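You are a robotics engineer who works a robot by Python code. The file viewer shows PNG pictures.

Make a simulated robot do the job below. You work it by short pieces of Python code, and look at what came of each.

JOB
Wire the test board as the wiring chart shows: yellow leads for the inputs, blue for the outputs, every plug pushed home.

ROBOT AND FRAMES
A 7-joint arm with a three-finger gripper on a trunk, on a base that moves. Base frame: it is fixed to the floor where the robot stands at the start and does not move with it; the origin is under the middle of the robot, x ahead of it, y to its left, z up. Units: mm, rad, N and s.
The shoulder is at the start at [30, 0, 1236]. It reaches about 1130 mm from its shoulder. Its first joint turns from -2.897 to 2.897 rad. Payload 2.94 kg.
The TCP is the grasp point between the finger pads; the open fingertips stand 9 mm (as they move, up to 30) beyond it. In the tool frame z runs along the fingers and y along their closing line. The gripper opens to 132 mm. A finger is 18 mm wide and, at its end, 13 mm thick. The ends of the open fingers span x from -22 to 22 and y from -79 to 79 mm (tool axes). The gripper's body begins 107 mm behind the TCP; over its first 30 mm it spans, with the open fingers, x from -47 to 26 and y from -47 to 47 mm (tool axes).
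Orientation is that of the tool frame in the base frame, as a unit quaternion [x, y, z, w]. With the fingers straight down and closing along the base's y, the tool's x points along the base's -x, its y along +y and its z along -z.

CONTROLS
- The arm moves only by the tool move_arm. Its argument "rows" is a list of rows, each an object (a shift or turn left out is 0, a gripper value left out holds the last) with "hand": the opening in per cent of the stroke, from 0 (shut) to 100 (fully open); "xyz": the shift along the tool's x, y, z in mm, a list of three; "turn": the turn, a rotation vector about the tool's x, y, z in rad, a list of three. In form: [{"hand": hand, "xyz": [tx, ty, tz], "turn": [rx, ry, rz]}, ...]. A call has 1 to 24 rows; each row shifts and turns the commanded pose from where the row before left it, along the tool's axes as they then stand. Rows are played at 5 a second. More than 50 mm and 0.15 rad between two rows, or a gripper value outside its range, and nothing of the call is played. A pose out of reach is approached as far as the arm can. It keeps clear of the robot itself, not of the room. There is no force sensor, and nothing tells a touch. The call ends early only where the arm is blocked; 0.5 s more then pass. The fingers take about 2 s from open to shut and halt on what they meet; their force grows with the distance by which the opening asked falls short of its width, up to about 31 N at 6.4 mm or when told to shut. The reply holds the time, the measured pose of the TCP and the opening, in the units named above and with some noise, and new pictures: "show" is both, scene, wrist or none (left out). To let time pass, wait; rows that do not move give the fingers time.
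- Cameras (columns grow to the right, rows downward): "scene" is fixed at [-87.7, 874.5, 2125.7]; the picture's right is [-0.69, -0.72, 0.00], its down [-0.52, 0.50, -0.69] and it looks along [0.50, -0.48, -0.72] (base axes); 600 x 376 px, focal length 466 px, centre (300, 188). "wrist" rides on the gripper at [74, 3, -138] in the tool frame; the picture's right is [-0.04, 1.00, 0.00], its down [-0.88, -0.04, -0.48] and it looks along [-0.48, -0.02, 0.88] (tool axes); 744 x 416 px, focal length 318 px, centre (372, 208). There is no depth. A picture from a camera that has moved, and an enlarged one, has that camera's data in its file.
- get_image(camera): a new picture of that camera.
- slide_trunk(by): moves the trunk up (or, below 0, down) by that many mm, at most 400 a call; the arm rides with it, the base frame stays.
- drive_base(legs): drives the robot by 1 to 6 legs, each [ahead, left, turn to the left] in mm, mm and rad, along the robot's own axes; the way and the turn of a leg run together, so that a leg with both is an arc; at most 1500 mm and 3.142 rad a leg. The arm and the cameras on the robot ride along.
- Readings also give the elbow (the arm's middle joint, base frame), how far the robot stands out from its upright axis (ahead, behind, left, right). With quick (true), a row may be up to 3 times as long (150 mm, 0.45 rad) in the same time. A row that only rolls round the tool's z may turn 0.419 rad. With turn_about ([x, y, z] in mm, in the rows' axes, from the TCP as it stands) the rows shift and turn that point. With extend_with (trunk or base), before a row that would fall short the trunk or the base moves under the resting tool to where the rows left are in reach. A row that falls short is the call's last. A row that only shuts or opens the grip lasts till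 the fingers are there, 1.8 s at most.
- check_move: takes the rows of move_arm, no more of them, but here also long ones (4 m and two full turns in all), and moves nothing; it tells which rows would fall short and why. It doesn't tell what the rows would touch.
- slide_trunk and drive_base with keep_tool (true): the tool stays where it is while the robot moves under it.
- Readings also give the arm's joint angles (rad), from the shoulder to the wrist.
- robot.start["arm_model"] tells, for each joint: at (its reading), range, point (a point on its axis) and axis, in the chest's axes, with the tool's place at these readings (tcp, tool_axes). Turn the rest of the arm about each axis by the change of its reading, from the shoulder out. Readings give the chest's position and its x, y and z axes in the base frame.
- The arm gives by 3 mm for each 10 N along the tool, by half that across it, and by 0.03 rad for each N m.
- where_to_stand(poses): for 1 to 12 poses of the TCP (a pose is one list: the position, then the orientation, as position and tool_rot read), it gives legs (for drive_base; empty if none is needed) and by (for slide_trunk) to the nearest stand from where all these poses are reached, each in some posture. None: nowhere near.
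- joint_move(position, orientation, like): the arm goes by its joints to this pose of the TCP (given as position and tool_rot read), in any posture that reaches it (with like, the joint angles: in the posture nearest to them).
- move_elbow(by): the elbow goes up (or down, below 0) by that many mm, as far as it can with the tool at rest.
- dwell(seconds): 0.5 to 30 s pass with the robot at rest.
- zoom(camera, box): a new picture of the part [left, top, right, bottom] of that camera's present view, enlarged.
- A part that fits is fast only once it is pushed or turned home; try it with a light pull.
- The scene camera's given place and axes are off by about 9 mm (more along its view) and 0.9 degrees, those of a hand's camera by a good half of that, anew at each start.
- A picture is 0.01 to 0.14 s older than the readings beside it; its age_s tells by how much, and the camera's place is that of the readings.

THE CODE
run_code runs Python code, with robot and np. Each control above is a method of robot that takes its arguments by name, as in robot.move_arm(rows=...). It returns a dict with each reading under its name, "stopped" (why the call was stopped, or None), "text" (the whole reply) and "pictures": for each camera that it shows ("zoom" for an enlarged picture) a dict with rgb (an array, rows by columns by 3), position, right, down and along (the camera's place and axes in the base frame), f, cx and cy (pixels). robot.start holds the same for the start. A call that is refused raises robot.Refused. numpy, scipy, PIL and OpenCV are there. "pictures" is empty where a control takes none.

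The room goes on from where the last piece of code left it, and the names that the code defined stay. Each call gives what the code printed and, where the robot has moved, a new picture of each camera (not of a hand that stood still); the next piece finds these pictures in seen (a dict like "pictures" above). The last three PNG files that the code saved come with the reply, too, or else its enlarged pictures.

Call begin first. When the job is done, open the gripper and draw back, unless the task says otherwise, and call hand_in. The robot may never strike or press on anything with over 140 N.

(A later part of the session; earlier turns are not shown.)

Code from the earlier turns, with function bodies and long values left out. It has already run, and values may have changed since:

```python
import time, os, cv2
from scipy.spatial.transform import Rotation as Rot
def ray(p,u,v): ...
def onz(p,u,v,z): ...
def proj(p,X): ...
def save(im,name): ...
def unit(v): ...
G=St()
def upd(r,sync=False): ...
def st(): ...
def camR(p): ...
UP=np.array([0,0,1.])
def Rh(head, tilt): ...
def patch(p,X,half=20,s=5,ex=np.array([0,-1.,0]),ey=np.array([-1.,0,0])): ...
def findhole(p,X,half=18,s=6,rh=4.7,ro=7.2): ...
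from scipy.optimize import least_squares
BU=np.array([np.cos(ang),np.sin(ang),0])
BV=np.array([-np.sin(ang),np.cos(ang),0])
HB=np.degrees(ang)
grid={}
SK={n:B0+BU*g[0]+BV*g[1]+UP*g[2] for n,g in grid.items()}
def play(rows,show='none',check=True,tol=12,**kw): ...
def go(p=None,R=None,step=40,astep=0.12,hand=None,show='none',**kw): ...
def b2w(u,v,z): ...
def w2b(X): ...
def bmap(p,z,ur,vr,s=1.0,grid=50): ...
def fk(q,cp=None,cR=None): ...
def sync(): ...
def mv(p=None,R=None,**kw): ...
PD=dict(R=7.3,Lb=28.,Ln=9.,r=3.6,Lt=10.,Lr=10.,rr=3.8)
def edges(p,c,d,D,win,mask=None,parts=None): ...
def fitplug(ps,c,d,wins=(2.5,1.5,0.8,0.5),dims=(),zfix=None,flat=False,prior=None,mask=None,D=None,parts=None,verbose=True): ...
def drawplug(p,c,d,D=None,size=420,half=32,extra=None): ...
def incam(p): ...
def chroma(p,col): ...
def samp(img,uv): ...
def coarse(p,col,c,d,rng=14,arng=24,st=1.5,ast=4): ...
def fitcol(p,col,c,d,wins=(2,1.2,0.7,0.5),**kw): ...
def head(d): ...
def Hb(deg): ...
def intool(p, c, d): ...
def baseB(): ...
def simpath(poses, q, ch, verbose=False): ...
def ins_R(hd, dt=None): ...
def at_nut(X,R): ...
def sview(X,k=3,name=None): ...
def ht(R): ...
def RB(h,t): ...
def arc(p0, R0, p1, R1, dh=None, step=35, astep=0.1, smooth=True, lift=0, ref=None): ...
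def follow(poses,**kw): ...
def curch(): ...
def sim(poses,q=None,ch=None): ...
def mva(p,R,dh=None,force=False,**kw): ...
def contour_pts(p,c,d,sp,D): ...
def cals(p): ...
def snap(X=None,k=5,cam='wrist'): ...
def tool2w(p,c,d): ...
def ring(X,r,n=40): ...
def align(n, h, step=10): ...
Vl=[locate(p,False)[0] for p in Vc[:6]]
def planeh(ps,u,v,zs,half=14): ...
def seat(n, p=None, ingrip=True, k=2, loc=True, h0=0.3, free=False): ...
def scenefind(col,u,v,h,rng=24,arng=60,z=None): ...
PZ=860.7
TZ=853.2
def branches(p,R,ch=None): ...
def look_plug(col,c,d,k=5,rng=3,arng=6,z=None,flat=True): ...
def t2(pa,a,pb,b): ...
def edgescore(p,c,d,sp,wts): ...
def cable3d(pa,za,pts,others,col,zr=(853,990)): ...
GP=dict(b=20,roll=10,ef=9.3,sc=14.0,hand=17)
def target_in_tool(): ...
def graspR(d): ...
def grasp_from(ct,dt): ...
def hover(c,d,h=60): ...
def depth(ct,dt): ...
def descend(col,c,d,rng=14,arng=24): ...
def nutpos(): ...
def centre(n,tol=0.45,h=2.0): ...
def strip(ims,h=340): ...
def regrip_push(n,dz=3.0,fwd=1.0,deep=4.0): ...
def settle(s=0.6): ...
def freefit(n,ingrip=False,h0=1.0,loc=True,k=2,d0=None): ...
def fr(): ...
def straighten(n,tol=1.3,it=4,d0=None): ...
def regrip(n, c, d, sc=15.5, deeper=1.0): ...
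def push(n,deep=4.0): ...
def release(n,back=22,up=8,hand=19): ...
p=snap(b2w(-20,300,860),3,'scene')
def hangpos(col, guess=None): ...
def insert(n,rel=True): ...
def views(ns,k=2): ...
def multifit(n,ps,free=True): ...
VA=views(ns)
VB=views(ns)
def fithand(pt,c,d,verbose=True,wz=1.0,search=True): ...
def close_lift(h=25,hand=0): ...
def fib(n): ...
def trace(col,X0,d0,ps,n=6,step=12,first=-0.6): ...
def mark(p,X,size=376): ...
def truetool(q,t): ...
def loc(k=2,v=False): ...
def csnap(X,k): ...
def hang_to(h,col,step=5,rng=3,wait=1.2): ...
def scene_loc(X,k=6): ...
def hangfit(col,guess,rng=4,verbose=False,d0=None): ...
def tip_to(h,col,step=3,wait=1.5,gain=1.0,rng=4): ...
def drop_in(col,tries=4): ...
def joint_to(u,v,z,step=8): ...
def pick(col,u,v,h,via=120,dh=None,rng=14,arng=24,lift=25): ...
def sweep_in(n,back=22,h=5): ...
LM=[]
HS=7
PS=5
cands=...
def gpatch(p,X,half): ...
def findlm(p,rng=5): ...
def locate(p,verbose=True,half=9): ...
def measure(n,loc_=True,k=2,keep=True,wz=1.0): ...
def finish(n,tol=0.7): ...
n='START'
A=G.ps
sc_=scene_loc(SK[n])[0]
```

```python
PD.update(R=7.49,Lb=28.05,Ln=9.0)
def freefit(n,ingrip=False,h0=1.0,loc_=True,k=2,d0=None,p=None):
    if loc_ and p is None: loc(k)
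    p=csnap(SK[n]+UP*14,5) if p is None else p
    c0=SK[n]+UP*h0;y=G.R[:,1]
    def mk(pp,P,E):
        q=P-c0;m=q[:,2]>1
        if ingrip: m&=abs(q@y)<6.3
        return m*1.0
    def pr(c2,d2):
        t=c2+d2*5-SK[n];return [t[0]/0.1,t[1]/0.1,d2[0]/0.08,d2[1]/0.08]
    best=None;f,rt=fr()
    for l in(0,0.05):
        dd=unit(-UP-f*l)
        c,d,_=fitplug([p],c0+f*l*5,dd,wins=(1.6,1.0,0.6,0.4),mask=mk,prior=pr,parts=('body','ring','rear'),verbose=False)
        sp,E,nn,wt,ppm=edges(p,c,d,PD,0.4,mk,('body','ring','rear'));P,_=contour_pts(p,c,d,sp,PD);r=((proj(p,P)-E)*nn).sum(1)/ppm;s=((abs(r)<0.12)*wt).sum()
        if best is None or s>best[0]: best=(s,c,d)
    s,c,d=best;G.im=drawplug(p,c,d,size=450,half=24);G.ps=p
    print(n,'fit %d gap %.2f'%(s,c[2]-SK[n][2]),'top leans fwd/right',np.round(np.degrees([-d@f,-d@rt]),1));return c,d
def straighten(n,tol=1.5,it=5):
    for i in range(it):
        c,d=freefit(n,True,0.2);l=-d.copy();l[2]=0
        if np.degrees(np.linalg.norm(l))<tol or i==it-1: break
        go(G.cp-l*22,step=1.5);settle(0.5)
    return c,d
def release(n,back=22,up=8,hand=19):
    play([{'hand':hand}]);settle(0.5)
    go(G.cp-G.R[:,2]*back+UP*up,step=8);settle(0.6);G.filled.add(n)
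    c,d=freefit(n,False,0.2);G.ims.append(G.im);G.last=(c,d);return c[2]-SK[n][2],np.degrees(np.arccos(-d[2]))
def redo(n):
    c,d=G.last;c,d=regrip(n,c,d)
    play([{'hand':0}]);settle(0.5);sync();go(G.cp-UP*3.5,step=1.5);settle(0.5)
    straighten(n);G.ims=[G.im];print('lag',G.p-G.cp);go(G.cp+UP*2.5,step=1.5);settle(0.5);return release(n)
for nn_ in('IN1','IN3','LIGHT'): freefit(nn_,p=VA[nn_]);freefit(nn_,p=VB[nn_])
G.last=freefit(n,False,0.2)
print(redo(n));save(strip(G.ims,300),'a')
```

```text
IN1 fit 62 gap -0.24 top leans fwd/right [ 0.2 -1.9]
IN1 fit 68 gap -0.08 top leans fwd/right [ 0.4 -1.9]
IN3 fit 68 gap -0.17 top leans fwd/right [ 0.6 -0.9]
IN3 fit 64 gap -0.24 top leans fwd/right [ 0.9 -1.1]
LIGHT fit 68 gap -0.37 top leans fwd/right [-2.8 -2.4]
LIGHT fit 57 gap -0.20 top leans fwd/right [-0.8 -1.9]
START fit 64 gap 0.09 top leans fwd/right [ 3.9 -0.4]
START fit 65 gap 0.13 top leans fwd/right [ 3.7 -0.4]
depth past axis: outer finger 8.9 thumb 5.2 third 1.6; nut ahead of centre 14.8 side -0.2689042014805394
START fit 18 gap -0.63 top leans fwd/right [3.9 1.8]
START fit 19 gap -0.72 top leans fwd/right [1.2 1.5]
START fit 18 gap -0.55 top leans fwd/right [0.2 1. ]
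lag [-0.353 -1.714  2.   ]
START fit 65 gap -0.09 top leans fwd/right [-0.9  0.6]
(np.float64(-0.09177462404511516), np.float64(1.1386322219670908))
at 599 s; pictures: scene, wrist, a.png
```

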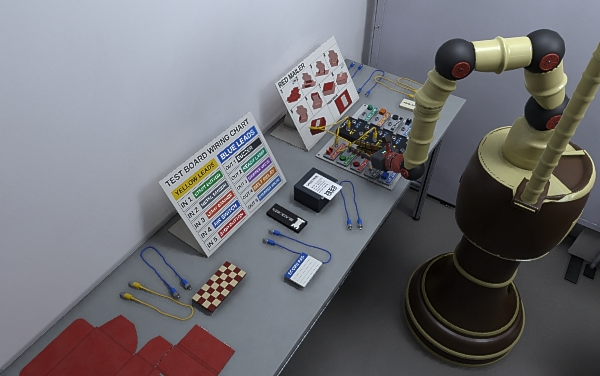

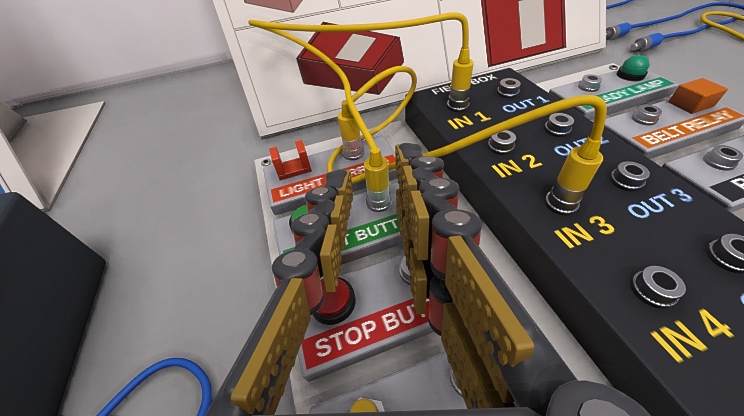

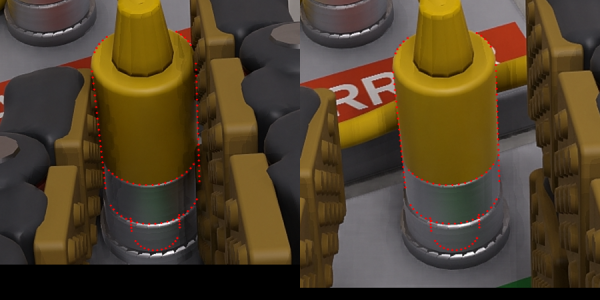

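```python
def push(n,deep=4.0):
    ims=[G.im];sync();z0=G.cw[2]-SK[n][2];cz0=G.cp[2];lat=SK[n]-(G.cw+G.dw*11);lat[2]=0
    hc=lambda:z0+G.cp[2]-cz0
    def to(h,lat=0): go(G.cp+UP*(h-hc())+lat,step=1.5);settle(0.5)
    to(6.5,lat);lag=G.p-G.cp;print('lag',lag);G.ims=ims
    G.inside=True;measure(n,keep=False);G.inside=False;ims.append(G.im);g=G.cw[2]-SK[n][2]
    if g>9.6:
        print('pin did not enter');to(13);return False
    to(-deep);print('pushed, lag',G.p-G.cp,G.r['opening']);c,d=freefit(n,True,0.3);g=c[2]-SK[n][2]
    if g>0.6:
        to(-deep-2);print('pushed more, lag',G.p-G.cp);c,d=freefit(n,True,g);g=c[2]-SK[n][2]
    if g>0.6:
        ims.append(G.im);print('NOT HOME');to(g);return False
    to(2.0);print('pull, lag',G.p-G.cp);to(-3.2);straighten(n);ims.append(G.im);to(-0.8);return True
mv(G.p+UP*60-G.R[:,2]*25,step=15);mv(G.p+UP*70,step=25)
c=b2w(-98,-415,PZ);d=Hb(180);hp,hR=hover(c,d);print(branches(hp,hR))
for dh in(20,-340): sync();sim(arc(G.cp,G.cR,hp+UP*150,hR,dh=dh))
```

```text
[array([ 0.58 ,  0.695,  0.379,  1.373, -0.406,  0.946,  2.872]), array([ 0.58 ,  0.701,  0.365,  1.383,  2.735, -0.944, -0.268])]
sim miss 155.6 margin 0.01 jump 1.08 min|q6| 0.06 end [ 0.58   0.506  0.32   1.389 -0.357  1.161 -2.992]
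sim miss 0.0 margin 0.23 jump 0.21 min|q6| 0.65 end [ 0.58   0.486  0.363  1.361 -0.357  1.166  2.77 ]
at 601 s; pictures: scene, wrist
```

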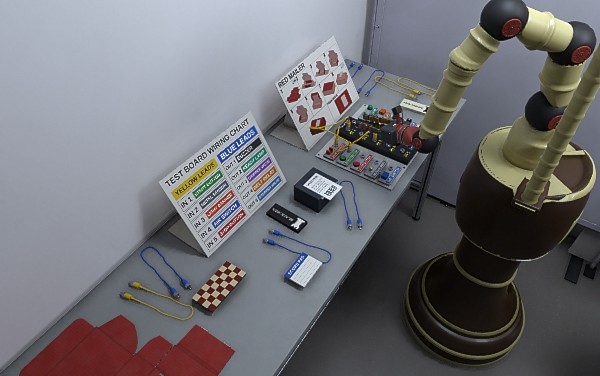

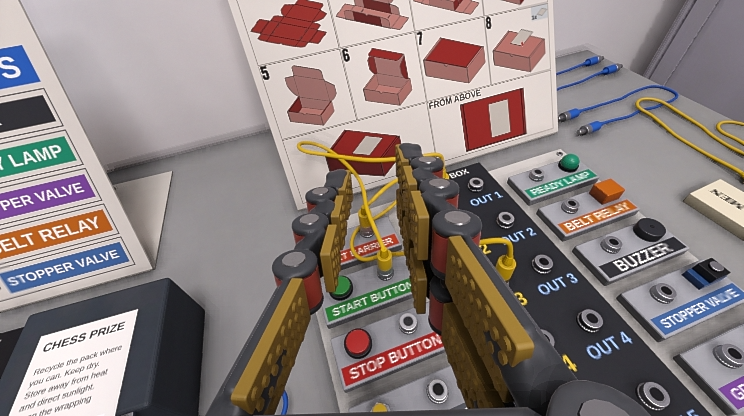

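```python
Sx=cals(robot.get_image(camera='scene')['pictures']['scene'])
def onv(p,uv,v):
    o,d=ray(p,*uv);t=(v-w2b(o)[1])/(d@BV);return w2b(o+d*t)
print(onv(Sx,(275.5,82),190),onv(Sx,(333,36.5),-228),onv(Sx,(159,182),797),onv(Sx,(251,111),378))
print('back edge',w2b(onz(Sx,100,280,TZ)),w2b(onz(Sx,347,59,TZ)),w2b(onz(Sx,0,374,TZ)))
print('wall foot',w2b(onz(Sx,430,196,0)),w2b(onz(Sx,470,213,0)))
```

```text
[ 351.299  190.    1128.267] [ 355.375 -228.    1116.036] [ 331.242  797.    1135.579] [ 318.814  378.    1129.837]
back edge [ 425.112 1045.606  853.2  ] [ 417.223 -491.506  853.2  ] [ 415.533 1392.192  853.2  ]
wall foot [-131.129 -674.072    0.   ] [-381.396 -678.447    0.   ]
at 601 s; pictures: none, as the robot has not moved
```

```python
lib16=r'''
def _boxpts(x,y,z,n=(3,3,3)): return np.stack(np.meshgrid(*[np.linspace(a,b,k) for (a,b),k in zip((x,y,z),n)]),-1).reshape(-1,3)
def handpts(w):
    P=[]
    for z,y0,y1 in[(27,w/2,w/2+11),(12,w/2,w/2+14),(-4,w/2+1,w/2+19),(-26,w/2+1,w/2+20),(-55,w/2+2,w/2+23),(-80,14+w/4,34+w/4),(-105,25,47)]:
        for y in(y0,y1): P+=[(-22,y,z),(0,y,z),(22,y,z),(-9,-y,z),(9,-y,z)]
    P=list(P)+list(_boxpts((-27,26),(-47,47),(-165,-107),(2,7,4)))+list(_boxpts((-47,-27),(-28,28),(-165,-112),(2,5,4)))+list(_boxpts((58,96),(-14,20),(-165,-128)))
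    return np.array(P,float)
def obst(Q):
    u,v,z=Q[:,0],Q[:,1],Q[:,2];out={}
    def box(a,b,c,d,top): return np.linalg.norm(np.maximum(np.stack([np.maximum(a-u,u-b),np.maximum(c-v,v-d),z-top],1),0),axis=1)
    for nm,u0,u1,zt,v0,v1 in[('mailer',201,353,1125,-230,192),('chart',183,322,1137,374,799)]:
        t=unit([u1-u0,zt-853]);s=-(u-u0)*t[1]+(z-853)*t[0]
        out[nm]=np.linalg.norm(np.maximum(np.stack([np.maximum(s,z-zt),np.maximum(v0-v,v-v1)],1),0),axis=1)
    out['prize']=np.minimum(box(-8,110,312,438,928),box(-36,85,338,422,930))
    out['walls']=np.minimum(430-u,v+665)
    out['fieldbox']=box(-155,158,-50,50,891)
    for n,g in grid.items():
        top=SK[n][2]+(38 if n in G.filled else 0)
        if n!=G.skip: out[n]=np.linalg.norm(np.maximum(np.stack([np.hypot(u-g[0],v-g[1])-8,z-top],1),0),axis=1)
    for i,top in enumerate((897,884,884,897,895)): out['L%d'%(i+1)]=box(120-60*i-14,120-60*i+14,151,179,top)
    for i,top in enumerate((903,898,885,901,901)): out['R%d'%(i+1)]=box(120-60*i-14,120-60*i+14,-179,-151,top)
    return out
G.skip=None
def clearance(poses,qs=None,ch=None,w=None):
    H=handpts(G.r['opening'] if w is None else w);best=(999,)
    for i,(p,R) in enumerate(poses):
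        P=[p+H@R.T];rad=[np.zeros(len(H))];P.append(p-np.outer([185,215,268],R[:,2]));rad.append([46,50,58])
        if qs is not None:
            pts=fk(qs[i],*ch)[2];P.append(np.array([pts[5]+(pts[3]-pts[5])*t for t in(0.2,0.4,0.7,1)]));rad.append([50,52,60,68])
        P=w2b(np.vstack(P));rad=np.concatenate(rad);o=obst(P)
        o['table']=np.where((P[:,0]>-196-rad)&(P[:,1]>-480-rad)&(np.arange(len(P))>=70),P[:,2]-TZ,999)
        for k,d in o.items():
            d=d-rad;j=d.argmin()
            if d[j]<best[0]: best=(round(float(d[j]),1),k,i,int(j))
    return best
def sim(poses,q=None,ch=None,need=4):
    ch=ch or curch();out,w,m,j=simpath(poses,np.array(G.r['joint angles']) if q is None else q,ch);o=np.array(out);cl=clearance(poses,out,ch)
    ok=w<2 and j<0.6 and cl[0]>=need
    if not ok or G.loud: print('sim miss %.1f margin %.2f jump %.2f min|q6| %.2f clear'%(w,m,j,np.abs(o[:,5]).min()),cl,'end',np.round(o[-1],2))
    return ok
G.loud=False
def drive_to(u,v,h=0,keep=False):
    assert u<=-490 and v>=-375
    x,y,th=G.r['robot x, y, heading'];X=b2w(u,v,0);dx,dy=X[0]-x,X[1]-y
    dth=np.radians(h+HB)-th;legs=[]
    if abs(dth)>0.03: legs.append([0,0,float(dth)]);th+=dth
    legs.append([float(dx*np.cos(th)+dy*np.sin(th)),float(-dx*np.sin(th)+dy*np.cos(th)),0])
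    r=upd(robot.drive_base(legs=legs,**({'keep_tool':True} if keep else {})),True);print('base',baseB(),'tcp',w2b(G.p));return r
def look_plug(col,c,d,k=5,rng=3,arng=6,z=None,flat=True):
    z=(c-d*14)[2] if z is None else z
    p=snap(c-d*10,k);s,c,d=coarse(p,col,c,d,rng,arng,1.5 if rng>4 else 0.75,4 if arng>8 else 2)
    c,d=fitcol(p,col,c,d,zfix=z,flat=flat,verbose=False);d0=d.copy()
    c,d,_=fitplug([p],c,d,wins=(0.9,0.6,0.5,0.4),prior=lambda c2,d2:[((c2-d2*14)[2]-z)/0.7,(d2[2]-d0[2])/(0.01 if flat else 0.1)],verbose=False)
    ct,dt=intool(p,c,d);G.im=drawplug(p,c,d,size=330,half=30)
    print('score %.2f'%s,'nut',np.round(w2b(c),1),'head %.1f pitch %.1f'%(head(d)-HB,np.degrees(np.arcsin(d[2]))))
    if s<0.7: raise RuntimeError('plug not found')
    return c,d,ct,dt
'''
exec(lib16)
mva(G.p+UP*50,G.R)
G.loud=True;mva(hp+UP*170,hR,dh=-340,astep=0.14);G.loud=False
ok=pick('y',-98,-415,180,via=0);print(ok)
save(strip(G.ims,300),'a')
```

```text
sim miss 0.0 margin 0.25 jump 0.13 min|q6| 0.71 clear (139.5, 'IN3', 13, 0) end [ 0.58  0.47  0.36  1.35 -0.35  1.2   2.76]
score 1.17 nut [ -96.7 -417.   859.3] head -187.9 pitch -0.6
score 1.09 nut [ -97.5 -416.7  859.7] head -188.0 pitch -0.3
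score 1.12 nut [ -96.3 -417.1  858.6] head -187.9 pitch -0.4
last step [ 1.475 -0.395 -3.09 ]
meas-cmd [-2.075  1.295  2.19 ] rot [-0.054  1.961 -0.182]
score 1.13 nut [ -96.9 -417.6  859.3] head -187.9 pitch -0.3
depth past axis: outer finger 9.5 thumb 4.9 third 0.4; nut ahead of centre 13.8 side 0.39
inliers [(45, 111)]
in hand [-13.174   0.555  31.698] [-0.938  0.     0.347] moved [-0.284 -0.471 -0.204]
opening 14.9 depth past axis: outer finger 9.7 thumb 5.2 third 0.7; nut ahead of centre 14.0
True
at 630 s; pictures: scene, wrist, a.png
```

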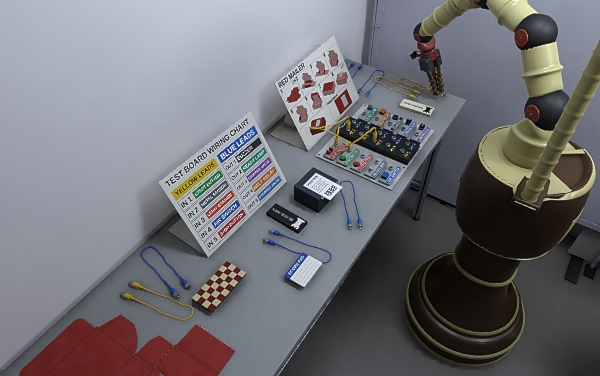

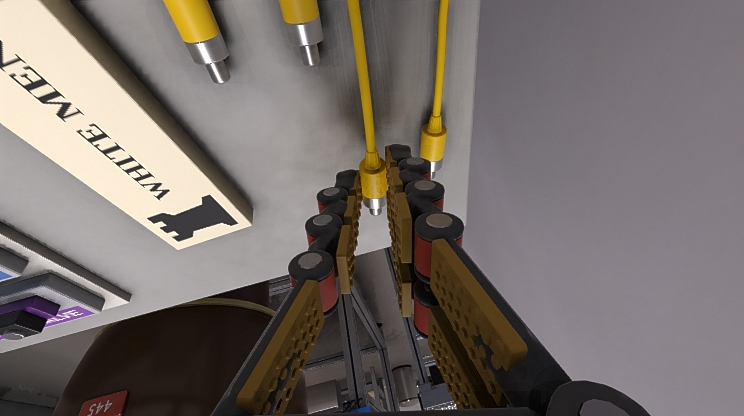

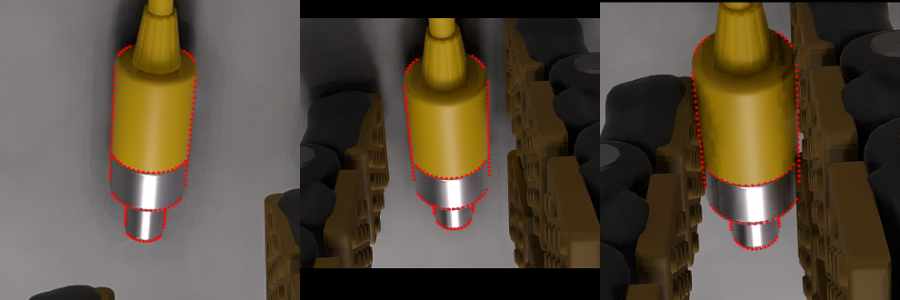

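```python
def nut_to(u,v,z,R=None,**kw):
    R=G.R if R is None else R;return mva(at_nut(b2w(u,v,z),R),R,ref=G.ct,**kw)
ims=[]
nut_to(-125,-415,1080,RB(172,15),step=15);ims.append(sview(b2w(0,-400,950),3)[:,100:500])
nut_to(-120,-415,1260,RB(175,0),step=15);ims.append(sview(b2w(0,-400,950),3)[:,100:500])
nut_to(-100,-400,1400,RB(185,-25),step=15);settle(1);ims.append(sview(b2w(0,-400,950),3)[:,100:500])
print(G.r['opening']);save(strip(ims,300),'a')
R=ins_R(48);G.loud=True;sync();sim(arc(G.cp,G.cR,at_nut(b2w(60,225,1400),R),R));G.loud=False
```

```text
14.9
sim miss 0.0 margin 0.75 jump 0.09 min|q6| 0.70 clear (199.4, 'walls', 0, 195) end [-0.08 -0.34  0.57  1.8   1.55  0.7   1.28]
at 642 s; pictures: scene, wrist, a.png
```

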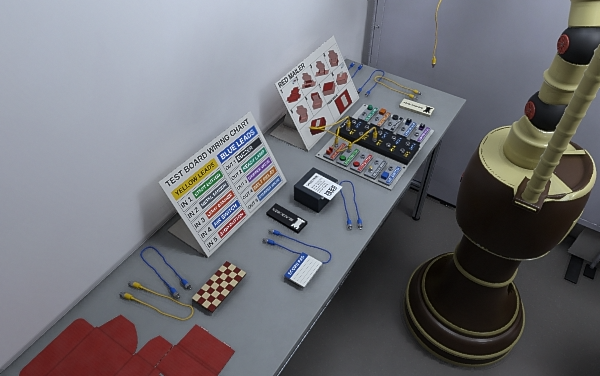

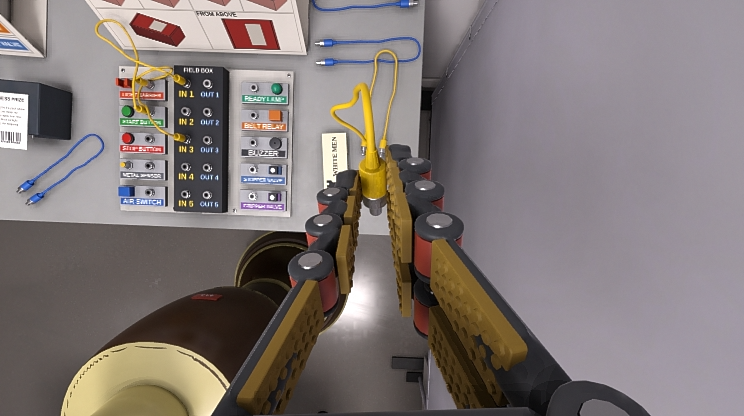

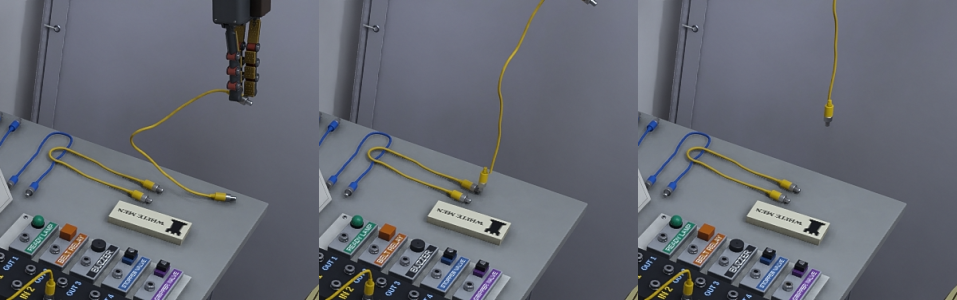

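```python
def hangtip(col,g=None):
    # hanging plug's pin end, from both cameras
    g=nutpos()+fr()[0]*48-UP*314 if g is None else g
    a=snap(g,4,'scene');b=snap(g,2.2);gr=np.arange(-45,46,2.);O=np.stack(np.meshgrid(gr,gr,np.arange(-30,31,2.)),-1).reshape(-1,3)+g;sc=0
    for p,wt in((a,1),(b,1)):
        ch=np.clip(chroma(p,col)/0.25,0,1);v=p['position']-g;v[2]=0;e1=unit(v);e2=np.cross(UP,e1)
        f=lambda P:samp(ch,proj(p,O[:,None,:]+np.array(P)[None])).mean(1)
        sc=sc+wt*(f([UP*s+e2*t for s in(26,19,12) for t in(-5.5,0,5.5)])-f([UP*s+e2*t for s in(26,19) for t in(-11,11)]))
    j=sc.argmax();X=O[j]-UP*11;print('hanging tip',np.round(w2b(X)),'score %.2f'%sc[j],'from nut',np.round(w2b(X)-w2b(nutpos())));return X
def laydown(n,col,tipuv,off,R,hov=55,hl=None):
    # off: hanging pin end minus held nut
    T=b2w(*tipuv,TZ);N0=T-off;Nf=SK[n]+UP*hov;r=T-SK[n];r[2]=0;r=unit(r)
    mva(at_nut(N0+UP*40,R),R,step=14);settle(1.5);mva(at_nut(N0+UP*2,R),R,step=8);settle(0.8)
    J0=T+UP*49;J1=T-r*48+UP*8;v0=N0+UP*38-J0;v1=Nf+UP*38-J1;L0,L1=np.linalg.norm(v0),np.linalg.norm(v1);P=[];K=30
    for i in range(1,K+1):
        s=i/K;a=min(1,s/0.55)*np.pi/2;J=T-r*48*np.sin(a)+UP*(8+41*np.cos(a))
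        w=Rot.from_rotvec(unit(np.cross(v0,v1))*np.arccos(unit(v0)@unit(v1))*s).apply(unit(v0))
        Ls=L0+(min(L1,355)-L0)*s+max(0,L1-355)*max(0,(s-0.6)/0.4)
        P.append((at_nut(J+w*Ls-UP*38,R),R))
    sync()
    if not sim(P): raise RuntimeError('laydown refused')
    follow(P[:15]);G.ims=[sview((T+SK[n])/2+UP*40,3)];follow(P[15:]);settle(1);G.ims.append(sview((T+SK[n])/2+UP*40,3))
nut_to(60,225,1400,R,step=30,astep=0.1);nut_to(135,280,1280,R,step=15);settle(3)
X=hangtip('y');off=X-nutpos()
laydown('IN5','y',(178,322),off,R);e=measure('IN5');save(strip(G.ims+[G.im],340),'a')
```

```text
hanging tip [172. 311. 933.] score 1.98 from nut [  39.   33. -347.]
tip-socket [ 3.1   0.65 47.36] lean [-0.  -0.4] in hand [-13.3   0.7  31.6] [-0.94  -0.005  0.342]
at 672 s; pictures: scene, wrist, a.png
```

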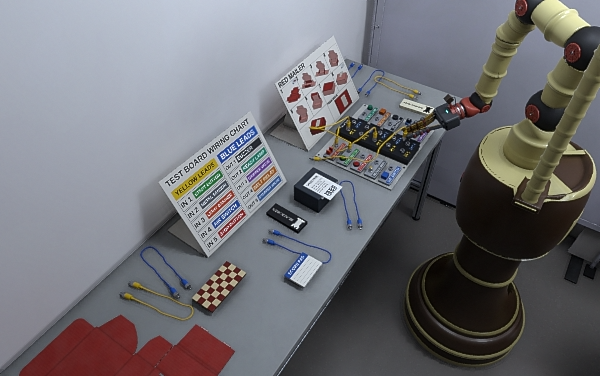

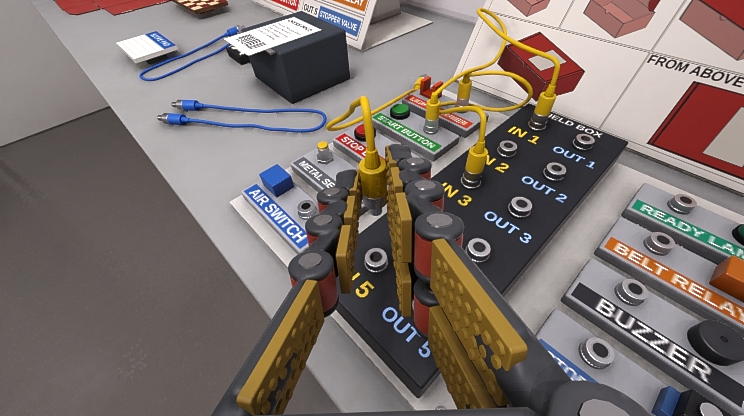

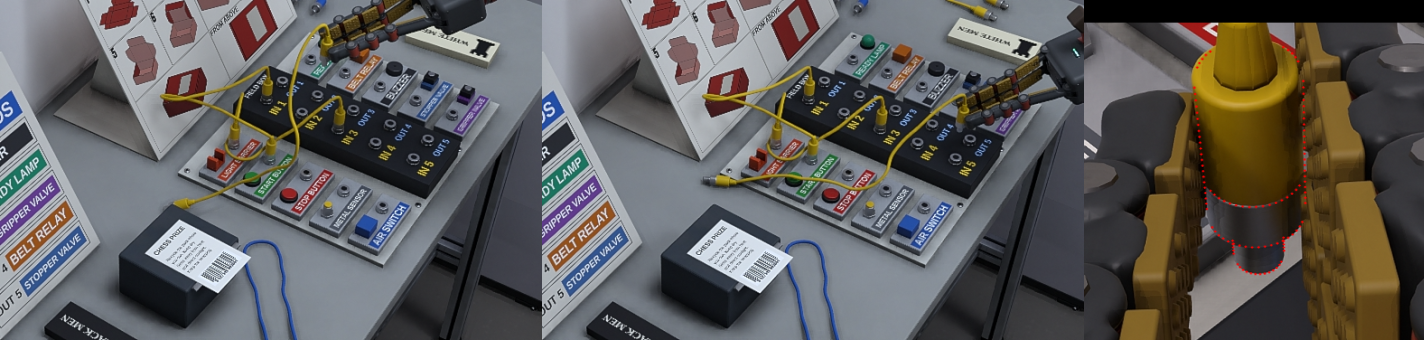

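```python
def insert(n,sweep=0):
    if sweep: sweep_in(n,sweep)
    else: align(n,10)
    measure(n);ok=finish(n)
    if ok:
        c,d=G.last
        if c[2]-SK[n][2]>0.3 or np.degrees(np.arccos(-d[2]))>3.0: print('REDO',np.round(redo(n),2))
    return ok
ok=insert('IN5');c,d=scenefind('y',160,238,30,rng=30,arng=48);save(strip(G.ims+[sview(c,5)],300),'a')
```

```text
tip-socket [-1.27  0.26  9.18] lean [-0.2 -0.6] in hand [-13.2   0.7  31.5] [-0.942  0.005  0.334]
tip-socket [-0.06  0.07  2.77] lean [0.4 0.6] in hand [-13.4   0.7  31.6] [-0.938 -0.002  0.346]
centred True
lag [1.023 0.959 0.267]
tip-socket [-0.06 -0.08 -3.92] lean [-0.9 -0.9] in hand [-13.3   0.6  31.1] [-0.95   0.002  0.311]
pushed, lag [0.923 0.259 2.367] 14.9
IN5 fit 17 gap -1.02 top leans fwd/right [ 1.5 -0.2]
pull, lag [-0.277  1.659 -1.933]
IN5 fit 17 gap -0.43 top leans fwd/right [ 1.5 -0.2]
IN5 fit 16 gap -0.87 top leans fwd/right [ 1.4 -0.3]
home True
IN5 fit 58 gap 0.01 top leans fwd/right [-0.7 -0.3]
RESULT IN5 [0.01 0.76]
scene 1.19 [169.017 218.062 861.7  ] head 24
at 690 s; pictures: scene, wrist, a.png
```

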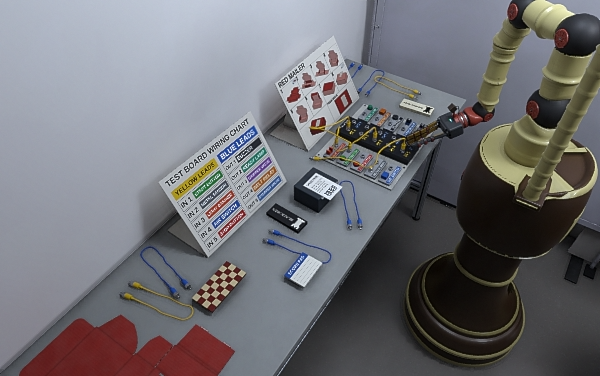

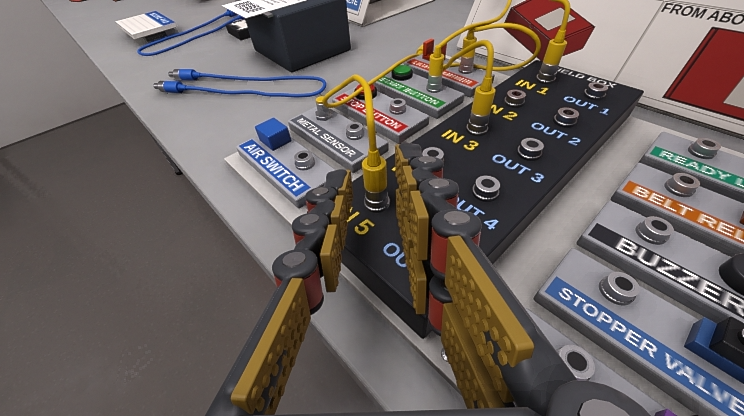

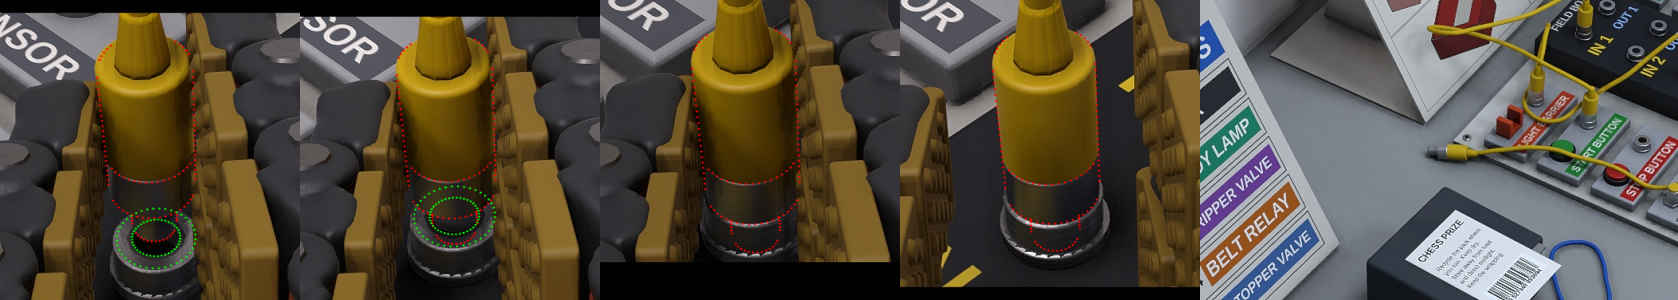

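```python
def pivot(col,c,d,h2,ztip=863.2,shift=np.zeros(3),first=True):
    R=Rh(head(d),0);tp=np.array([0,0.7,29.])
    def pose(c,d,z): X=c-d*8;X[2]=z;R=Rh(head(d),0);return X-R@tp,R
    play([{'hand':16}]);mva(*pose(c,d,ztip+55));settle();c,d,ct,dt=look_plug(col,c,d,3,12,20,z=PZ)
    mv(*pose(G.p+G.R@ct,G.R@dt,ztip+14),step=20);settle();c,d,ct,dt=look_plug(col,c,d,5,4,6,z=PZ);ims=[G.im]
    cw=G.p+G.R@ct;dw=G.R@dt;dz=cw[2]-PZ
    p,R=pose(cw,dw,ztip+dz);mv(p,R,step=5);settle(0.5)
    J=cw-dw*38;ang=(h2+HB-head(dw)+180)%360-180;P=[];K=int(abs(ang)/5)+2
    for i in range(1,K+1):
        Z=Rot.from_rotvec([0,0,np.radians(ang*i/K)]).as_matrix();P.append((J+Z@(p-J)+shift*i/K,Z@R))
    follow(P);settle(0.5);go(G.cp+UP*45,step=8);settle(1)
    d2=Hb(h2);c2=J+shift+d2*38;c2[2]=PZ
    c,d,ct,dt=look_plug(col,c2,d2,3,18,32,z=PZ);G.ims=ims+[G.im];return c,d
mv(G.p+UP*50-G.R[:,2]*25,step=15);mva(G.p+UP*110,G.R)
mva(c+UP*230,Rh(head(d),0),dh=150,astep=0.14)
c,d=pivot('y',c,d,75,shift=BV*6);save(strip(G.ims,300),'a')
```

```text
sim miss 0.0 margin 0.32 jump 0.65 min|q6| 1.22 clear (67.4, 'IN5', 0, 0) end [0.83 0.06 0.75 2.25 1.45 1.24 0.1 ]
Traceback (most recent call last):
  File "code94", line 15, in <module>
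    mv(G.p+UP*50-G.R[:,2]*25,step=15);mva(G.p+UP*110,G.R)
                                      ~~~^^^^^^^^^^^^^^^^
RuntimeError: my model refuses this way
at 691 s; pictures: scene, wrist
```

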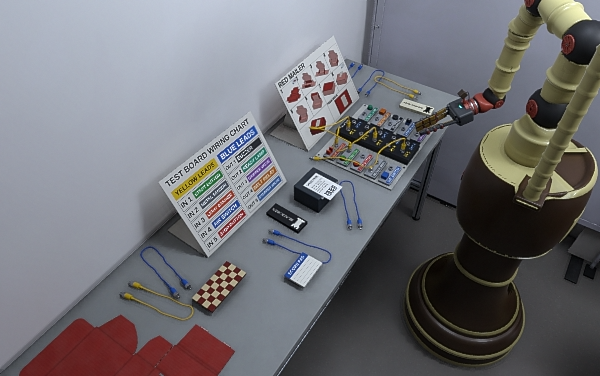

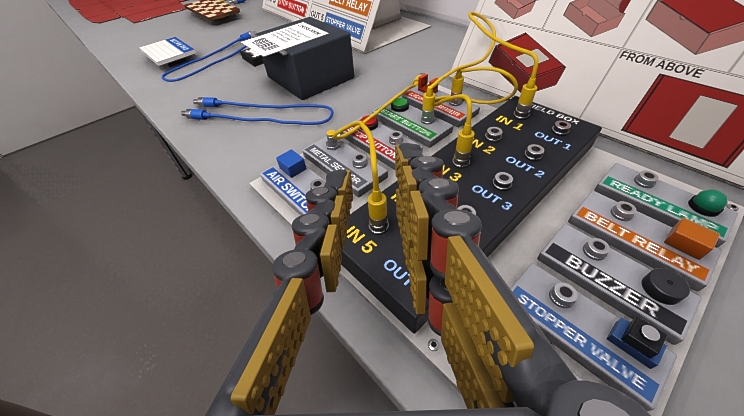

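```python
def sim(poses,q=None,ch=None,need=4):
    ch=ch or curch();q=np.array(G.r['joint angles']) if q is None else q
    out,w,m,j=simpath(poses,q,ch);o=np.array(out);cl=clearance(poses,out,ch)
    j=np.abs(np.diff(np.vstack([q,o]),axis=0))[:,[0,4,5,6]].max()
    ok=w<2 and j<0.7 and cl[0]>=need
    if not ok or G.loud: print('sim miss %.1f margin %.2f jump %.2f min|q6| %.2f clear'%(w,m,j,np.abs(o[:,5]).min()),cl,'end',np.round(o[-1],2))
    return ok
mva(G.p+UP*110,G.R)
mva(c+UP*230,Rh(head(d),0),dh=150,astep=0.14)
c,d=pivot('y',c,d,75,shift=BV*6);save(strip(G.ims,300),'a')
```

```text
score 1.12 nut [168.  219.8 859.8] head 23.8 pitch -1.8
score 1.08 nut [166.9 220.3 860.2] head 23.7 pitch -1.8
score 0.85 nut [164.6 232.5 861.7] head 26.0 pitch -2.0
at 712 s; pictures: scene, wrist, a.png
```

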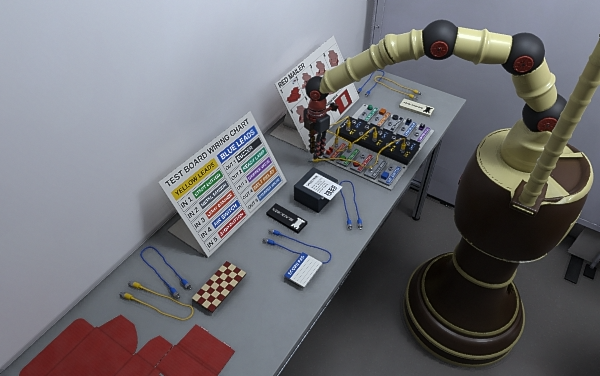

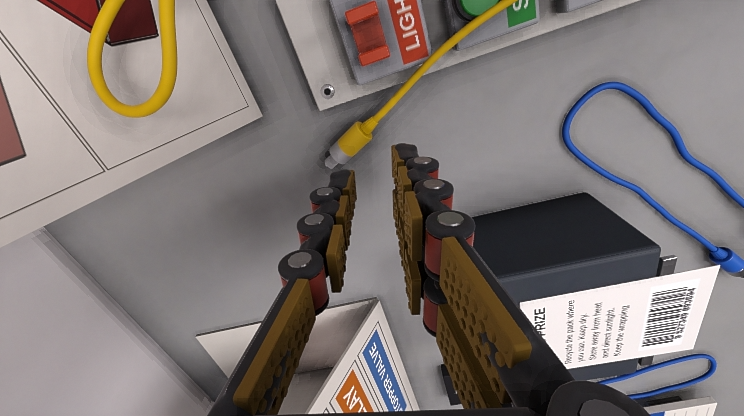

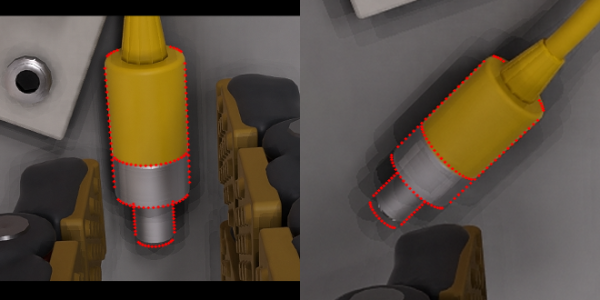

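```python
GP['hand']=16
ok=pick('y',164.6,232.5,26,via=0,rng=6,arng=10);print(ok);ims=G.ims
if ok:
    nut_to(110,225,960,step=15)
    R=ins_R(-20);nut_to(20,190,1000,R,dh=130,astep=0.11);print(G.r['opening'])
    mva(at_nut(SK['STOP']+UP*60-fr()[0]*20,R),R,step=12);settle(1);e=measure('STOP');ims+=[sview(b2w(0,130,930),4)]
save(strip(ims,300),'a')
```

```text
score 1.15 nut [165.2 231.6 860. ] head 26.9 pitch -0.5
score 1.13 nut [166.3 231.9 860. ] head 25.5 pitch -0.6
score 1.13 nut [163.6 231.6 861. ] head 25.8 pitch -0.7
last step [-0.338 -0.433 -2.586]
meas-cmd [-0.162 -1.567 -0.214] rot [-0.617  1.864  0.274]
score 1.13 nut [164.  231.9 861.8] head 25.9 pitch -0.6
depth past axis: outer finger 10.0 thumb 5.4 third 0.8; nut ahead of centre 15.2 side 0.85
inliers [(44, 101)]
in hand [-13.367   0.734  34.386] [-0.868  0.006  0.496] moved [ 0.834 -0.859  2.351]
opening 14.9 depth past axis: outer finger 12.9 thumb 6.4 third -0.0; nut ahead of centre 15.4
True
14.9
tip-socket [-14.97   7.48  51.13] lean [-0.   0.2] in hand [-13.3   0.6  34.4] [-0.869  0.002  0.495]
at 738 s; pictures: scene, wrist, a.png
```

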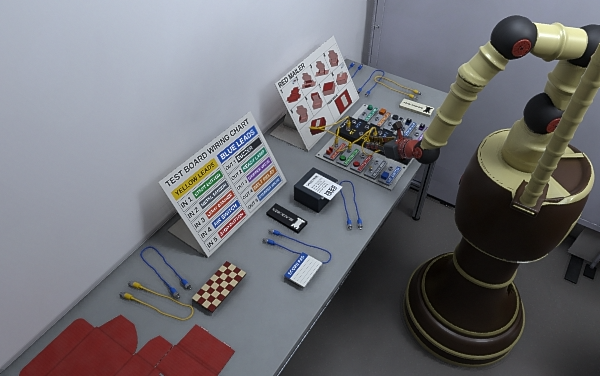

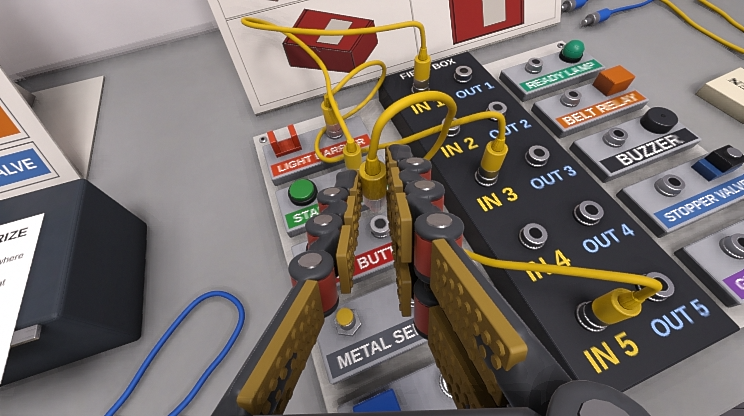

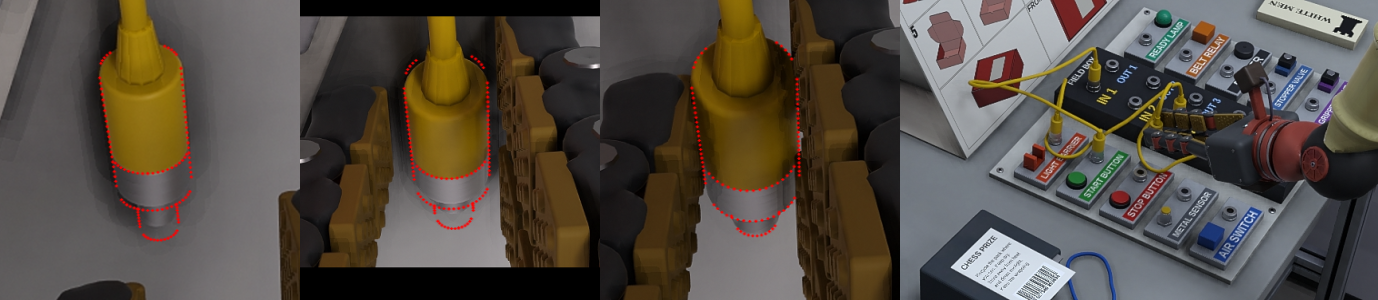

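```python
sweep_in('STOP',18);measure('STOP');ims=[snap(SK['STOP'],3)['rgb'],sview(SK['STOP'],6)]
save(strip([G.im]+ims,300),'a')
```

```text
tip-socket [0.27 1.17 4.04] lean [-0.1  0.2] in hand [-13.3   0.6  34.4] [-0.87   0.002  0.494]
at 742 s; pictures: scene, wrist, a.png
```

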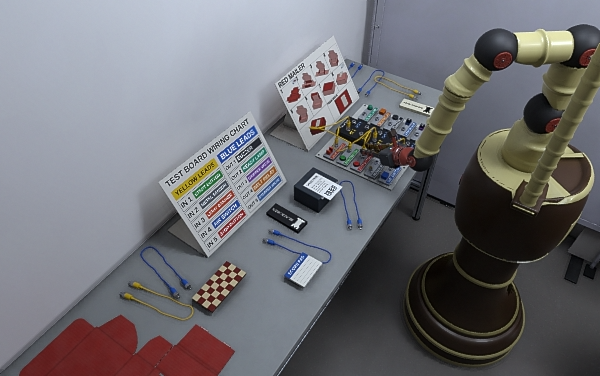

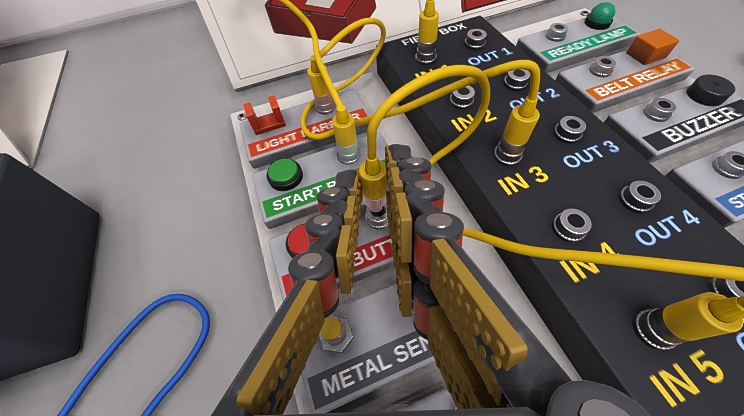

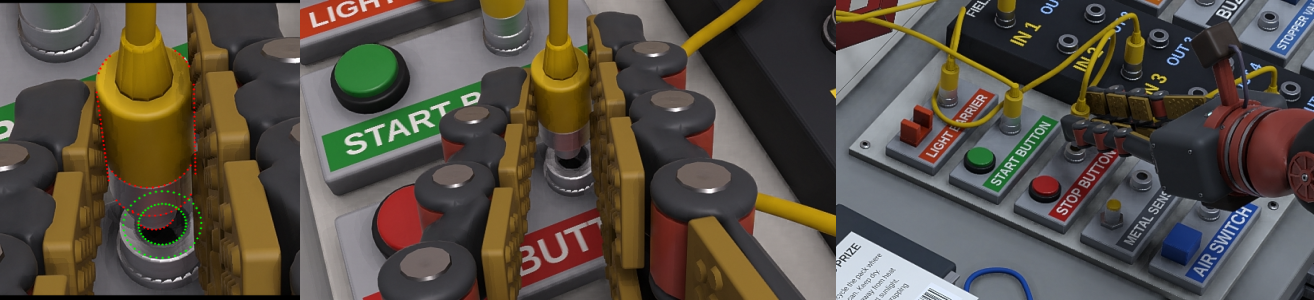

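```python
def regrip(n,c,d,sc=15.3,et=6.0):
    ct,dt=intool(G.ps,c,d);d0=unit([dt[0],0,dt[2]]);nn=np.array([d0[2],0,-d0[0]])
    off=np.array([9,0,29.])@nn-et;c0=np.array([0,0.7,off/nn[2]])+d0*sc
    mv(G.p+G.R@(ct-dt*19-(c0-d0*19)),step=5);settle(0.6)
    c,d=freefit(n,False,0.3,d0=d);ct,dt=intool(G.ps,c,d);print(depth(ct,dt),'side %.1f'%((ct-dt*19)[1]-0.7))
    side=(ct-dt*19)[1]-0.7
    if abs(side)>1.2: go(G.cp+G.R[:,1]*side,step=2);settle(0.5)
    return c,d
def finish2(n):
    ok=finish(n)
    if ok:
        c,d=G.last
        if c[2]-SK[n][2]>0.3 or np.degrees(np.arccos(-d[2]))>3.0: print('REDO',np.round(redo(n),2))
    return ok
ok=finish2('STOP');save(strip(G.ims[-2:],300),'a')
```

```text
tip-socket [ 0.33 -0.52  2.43] lean [ 0.1 -0.2] in hand [-13.3   0.6  34.4] [-0.87   0.001  0.494]
centred True
lag [0.636 0.366 0.63 ]
tip-socket [-0.05 -0.04 -3.58] lean [ 0.4 -0.1] in hand [-13.1   0.6  34.5] [-0.869  0.001  0.496]
pushed, lag [ 0.836 -0.134  3.53 ] 14.9
STOP fit 19 gap 1.01 top leans fwd/right [-2.5  0. ]
pushed more, lag [ 0.836 -0.534  4.23 ]
STOP fit 19 gap 0.22 top leans fwd/right [-2.6 -0. ]
pull, lag [ 1.236 -0.834 -3.27 ]
STOP fit 19 gap 0.16 top leans fwd/right [-2.2  0.4]
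STOP fit 19 gap 0.13 top leans fwd/right [-2.1  0.3]
STOP fit 19 gap 0.27 top leans fwd/right [-1.9  0.3]
STOP fit 20 gap 0.45 top leans fwd/right [-1.7  0.3]
STOP fit 20 gap 0.91 top leans fwd/right [-1.2  0.2]
home True
STOP fit 65 gap -0.39 top leans fwd/right [1.7 0.1]
RESULT STOP [-0.39  1.75]
at 759 s; pictures: scene, wrist, a.png
```

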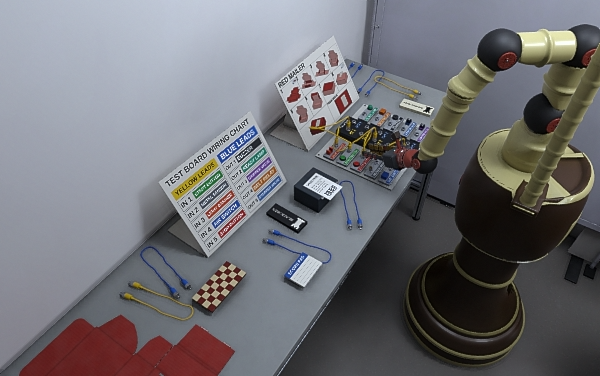

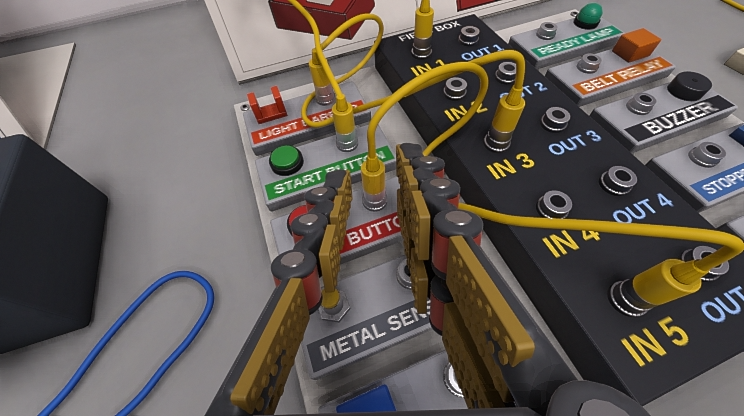

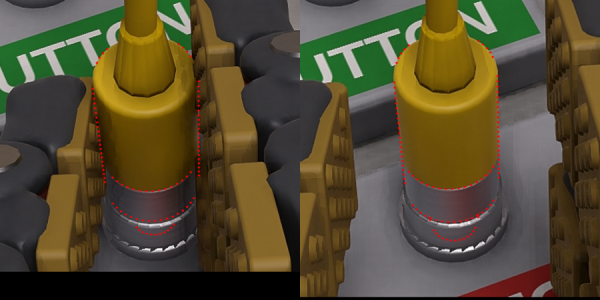

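```python
def straighten(n,tol=1.8,it=3):
    for i in range(it):
        c,d=freefit(n,True,0.2);l=-d.copy();l[2]=0
        if np.degrees(np.linalg.norm(l))<tol or i==it-1: break
        go(G.cp-l*min(20,1.3/np.linalg.norm(l)),step=1.5);settle(0.5)
    return c,d
def mvbest(p,R,**kw):
    # try both ways round
    sync();h0,_=ht(G.cR);h1,_=ht(R);d=(h1-h0+180)%360-180;loud=G.loud
    for dh in (d,d-360*np.sign(d)):
        if sim(arc(G.cp,G.cR,p,R,dh,astep=0.14)): return mva(p,R,dh=dh,astep=0.14,force=True,**kw)
    raise RuntimeError('no way')
mv(G.p+UP*60-G.R[:,2]*25,step=15);mva(G.p+UP*110,G.R)
drive_to(-630,-70)
c,d=scenefind('y',-5,-365,178,rng=14,arng=18)
hp,hR=hover(c,d);mvbest(hp+UP*170,hR);mva(hp,hR);settle();st()
p=snap(c,2.5);save(bmap(p,868,(-70,70),(-440,-300),4,grid=10),'a')
```

```text
base [-627.506  -69.346   -0.009] tcp [-132.971   79.193 1110.4  ]
scene 1.16 [  -5.885 -368.901  861.7  ] head -182
sim miss 107.5 margin 0.01 jump 0.65 min|q6| 0.29 clear (139.0, 'IN5', 2, 0) end [ 0.34  0.77  0.19  1.03 -0.26  1.45 -2.99]
sim miss 3.9 margin 0.01 jump 0.05 min|q6| 1.21 clear (161.5, 'R2', 6, 29) end [ 0.34  0.92  0.24  1.08 -0.28  1.21  2.99]
Traceback (most recent call last):
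  File "code99", line 17, in <module>
    hp,hR=hover(c,d);mvbest(hp+UP*170,hR);mva(hp,hR);settle();st()
                                          ~~~^^^^^^^
RuntimeError: my model refuses this way
at 777 s; pictures: scene, wrist, 2430_zoom.png
```

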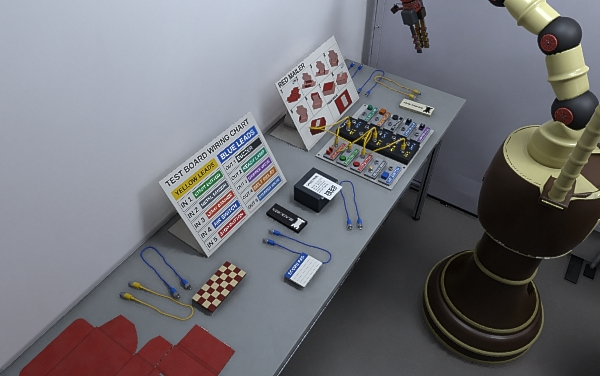

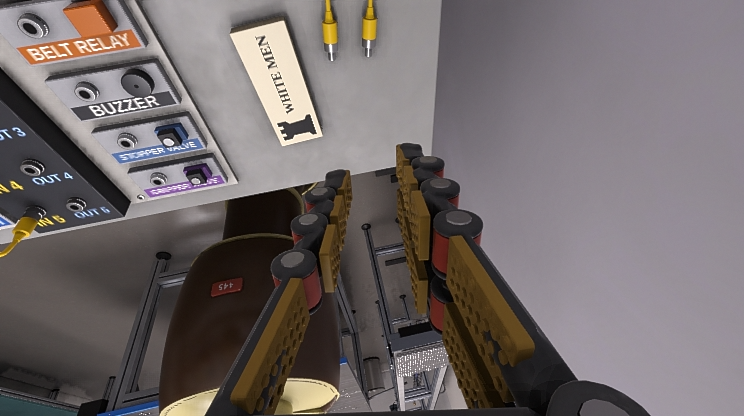

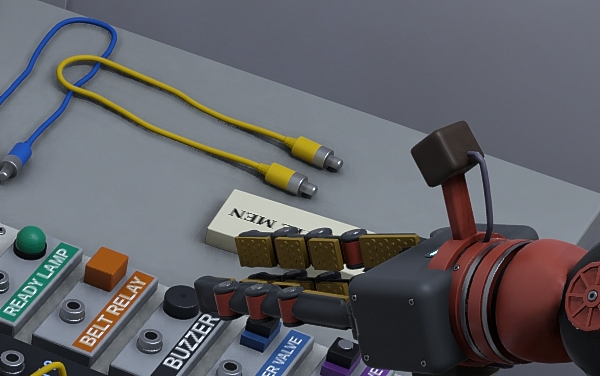

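```python
drive_to(-570,40,keep=True)
mva(hp,hR);settle();st()
p=snap(c,2.5);save(bmap(p,868,(-60,60),(-430,-300),3,grid=10),'a')
```

```text
base [-572.153   37.657    0.163] tcp [  18.573 -361.882 1116.6  ]
t 783.0 p [ 837.3 -676.3  945.8] z [-0.305 -0.225 -0.925] x [ 0.934  0.119 -0.337] open 25.6 q [ 0.508  0.775  0.546  0.874 -0.328  1.203  2.861] elb [566.1, -517.8, 1406.0] base [169.8, -415.6, 0.226] trunk [-295.0, 245.0]
at 783 s; pictures: scene, wrist, a.png
```

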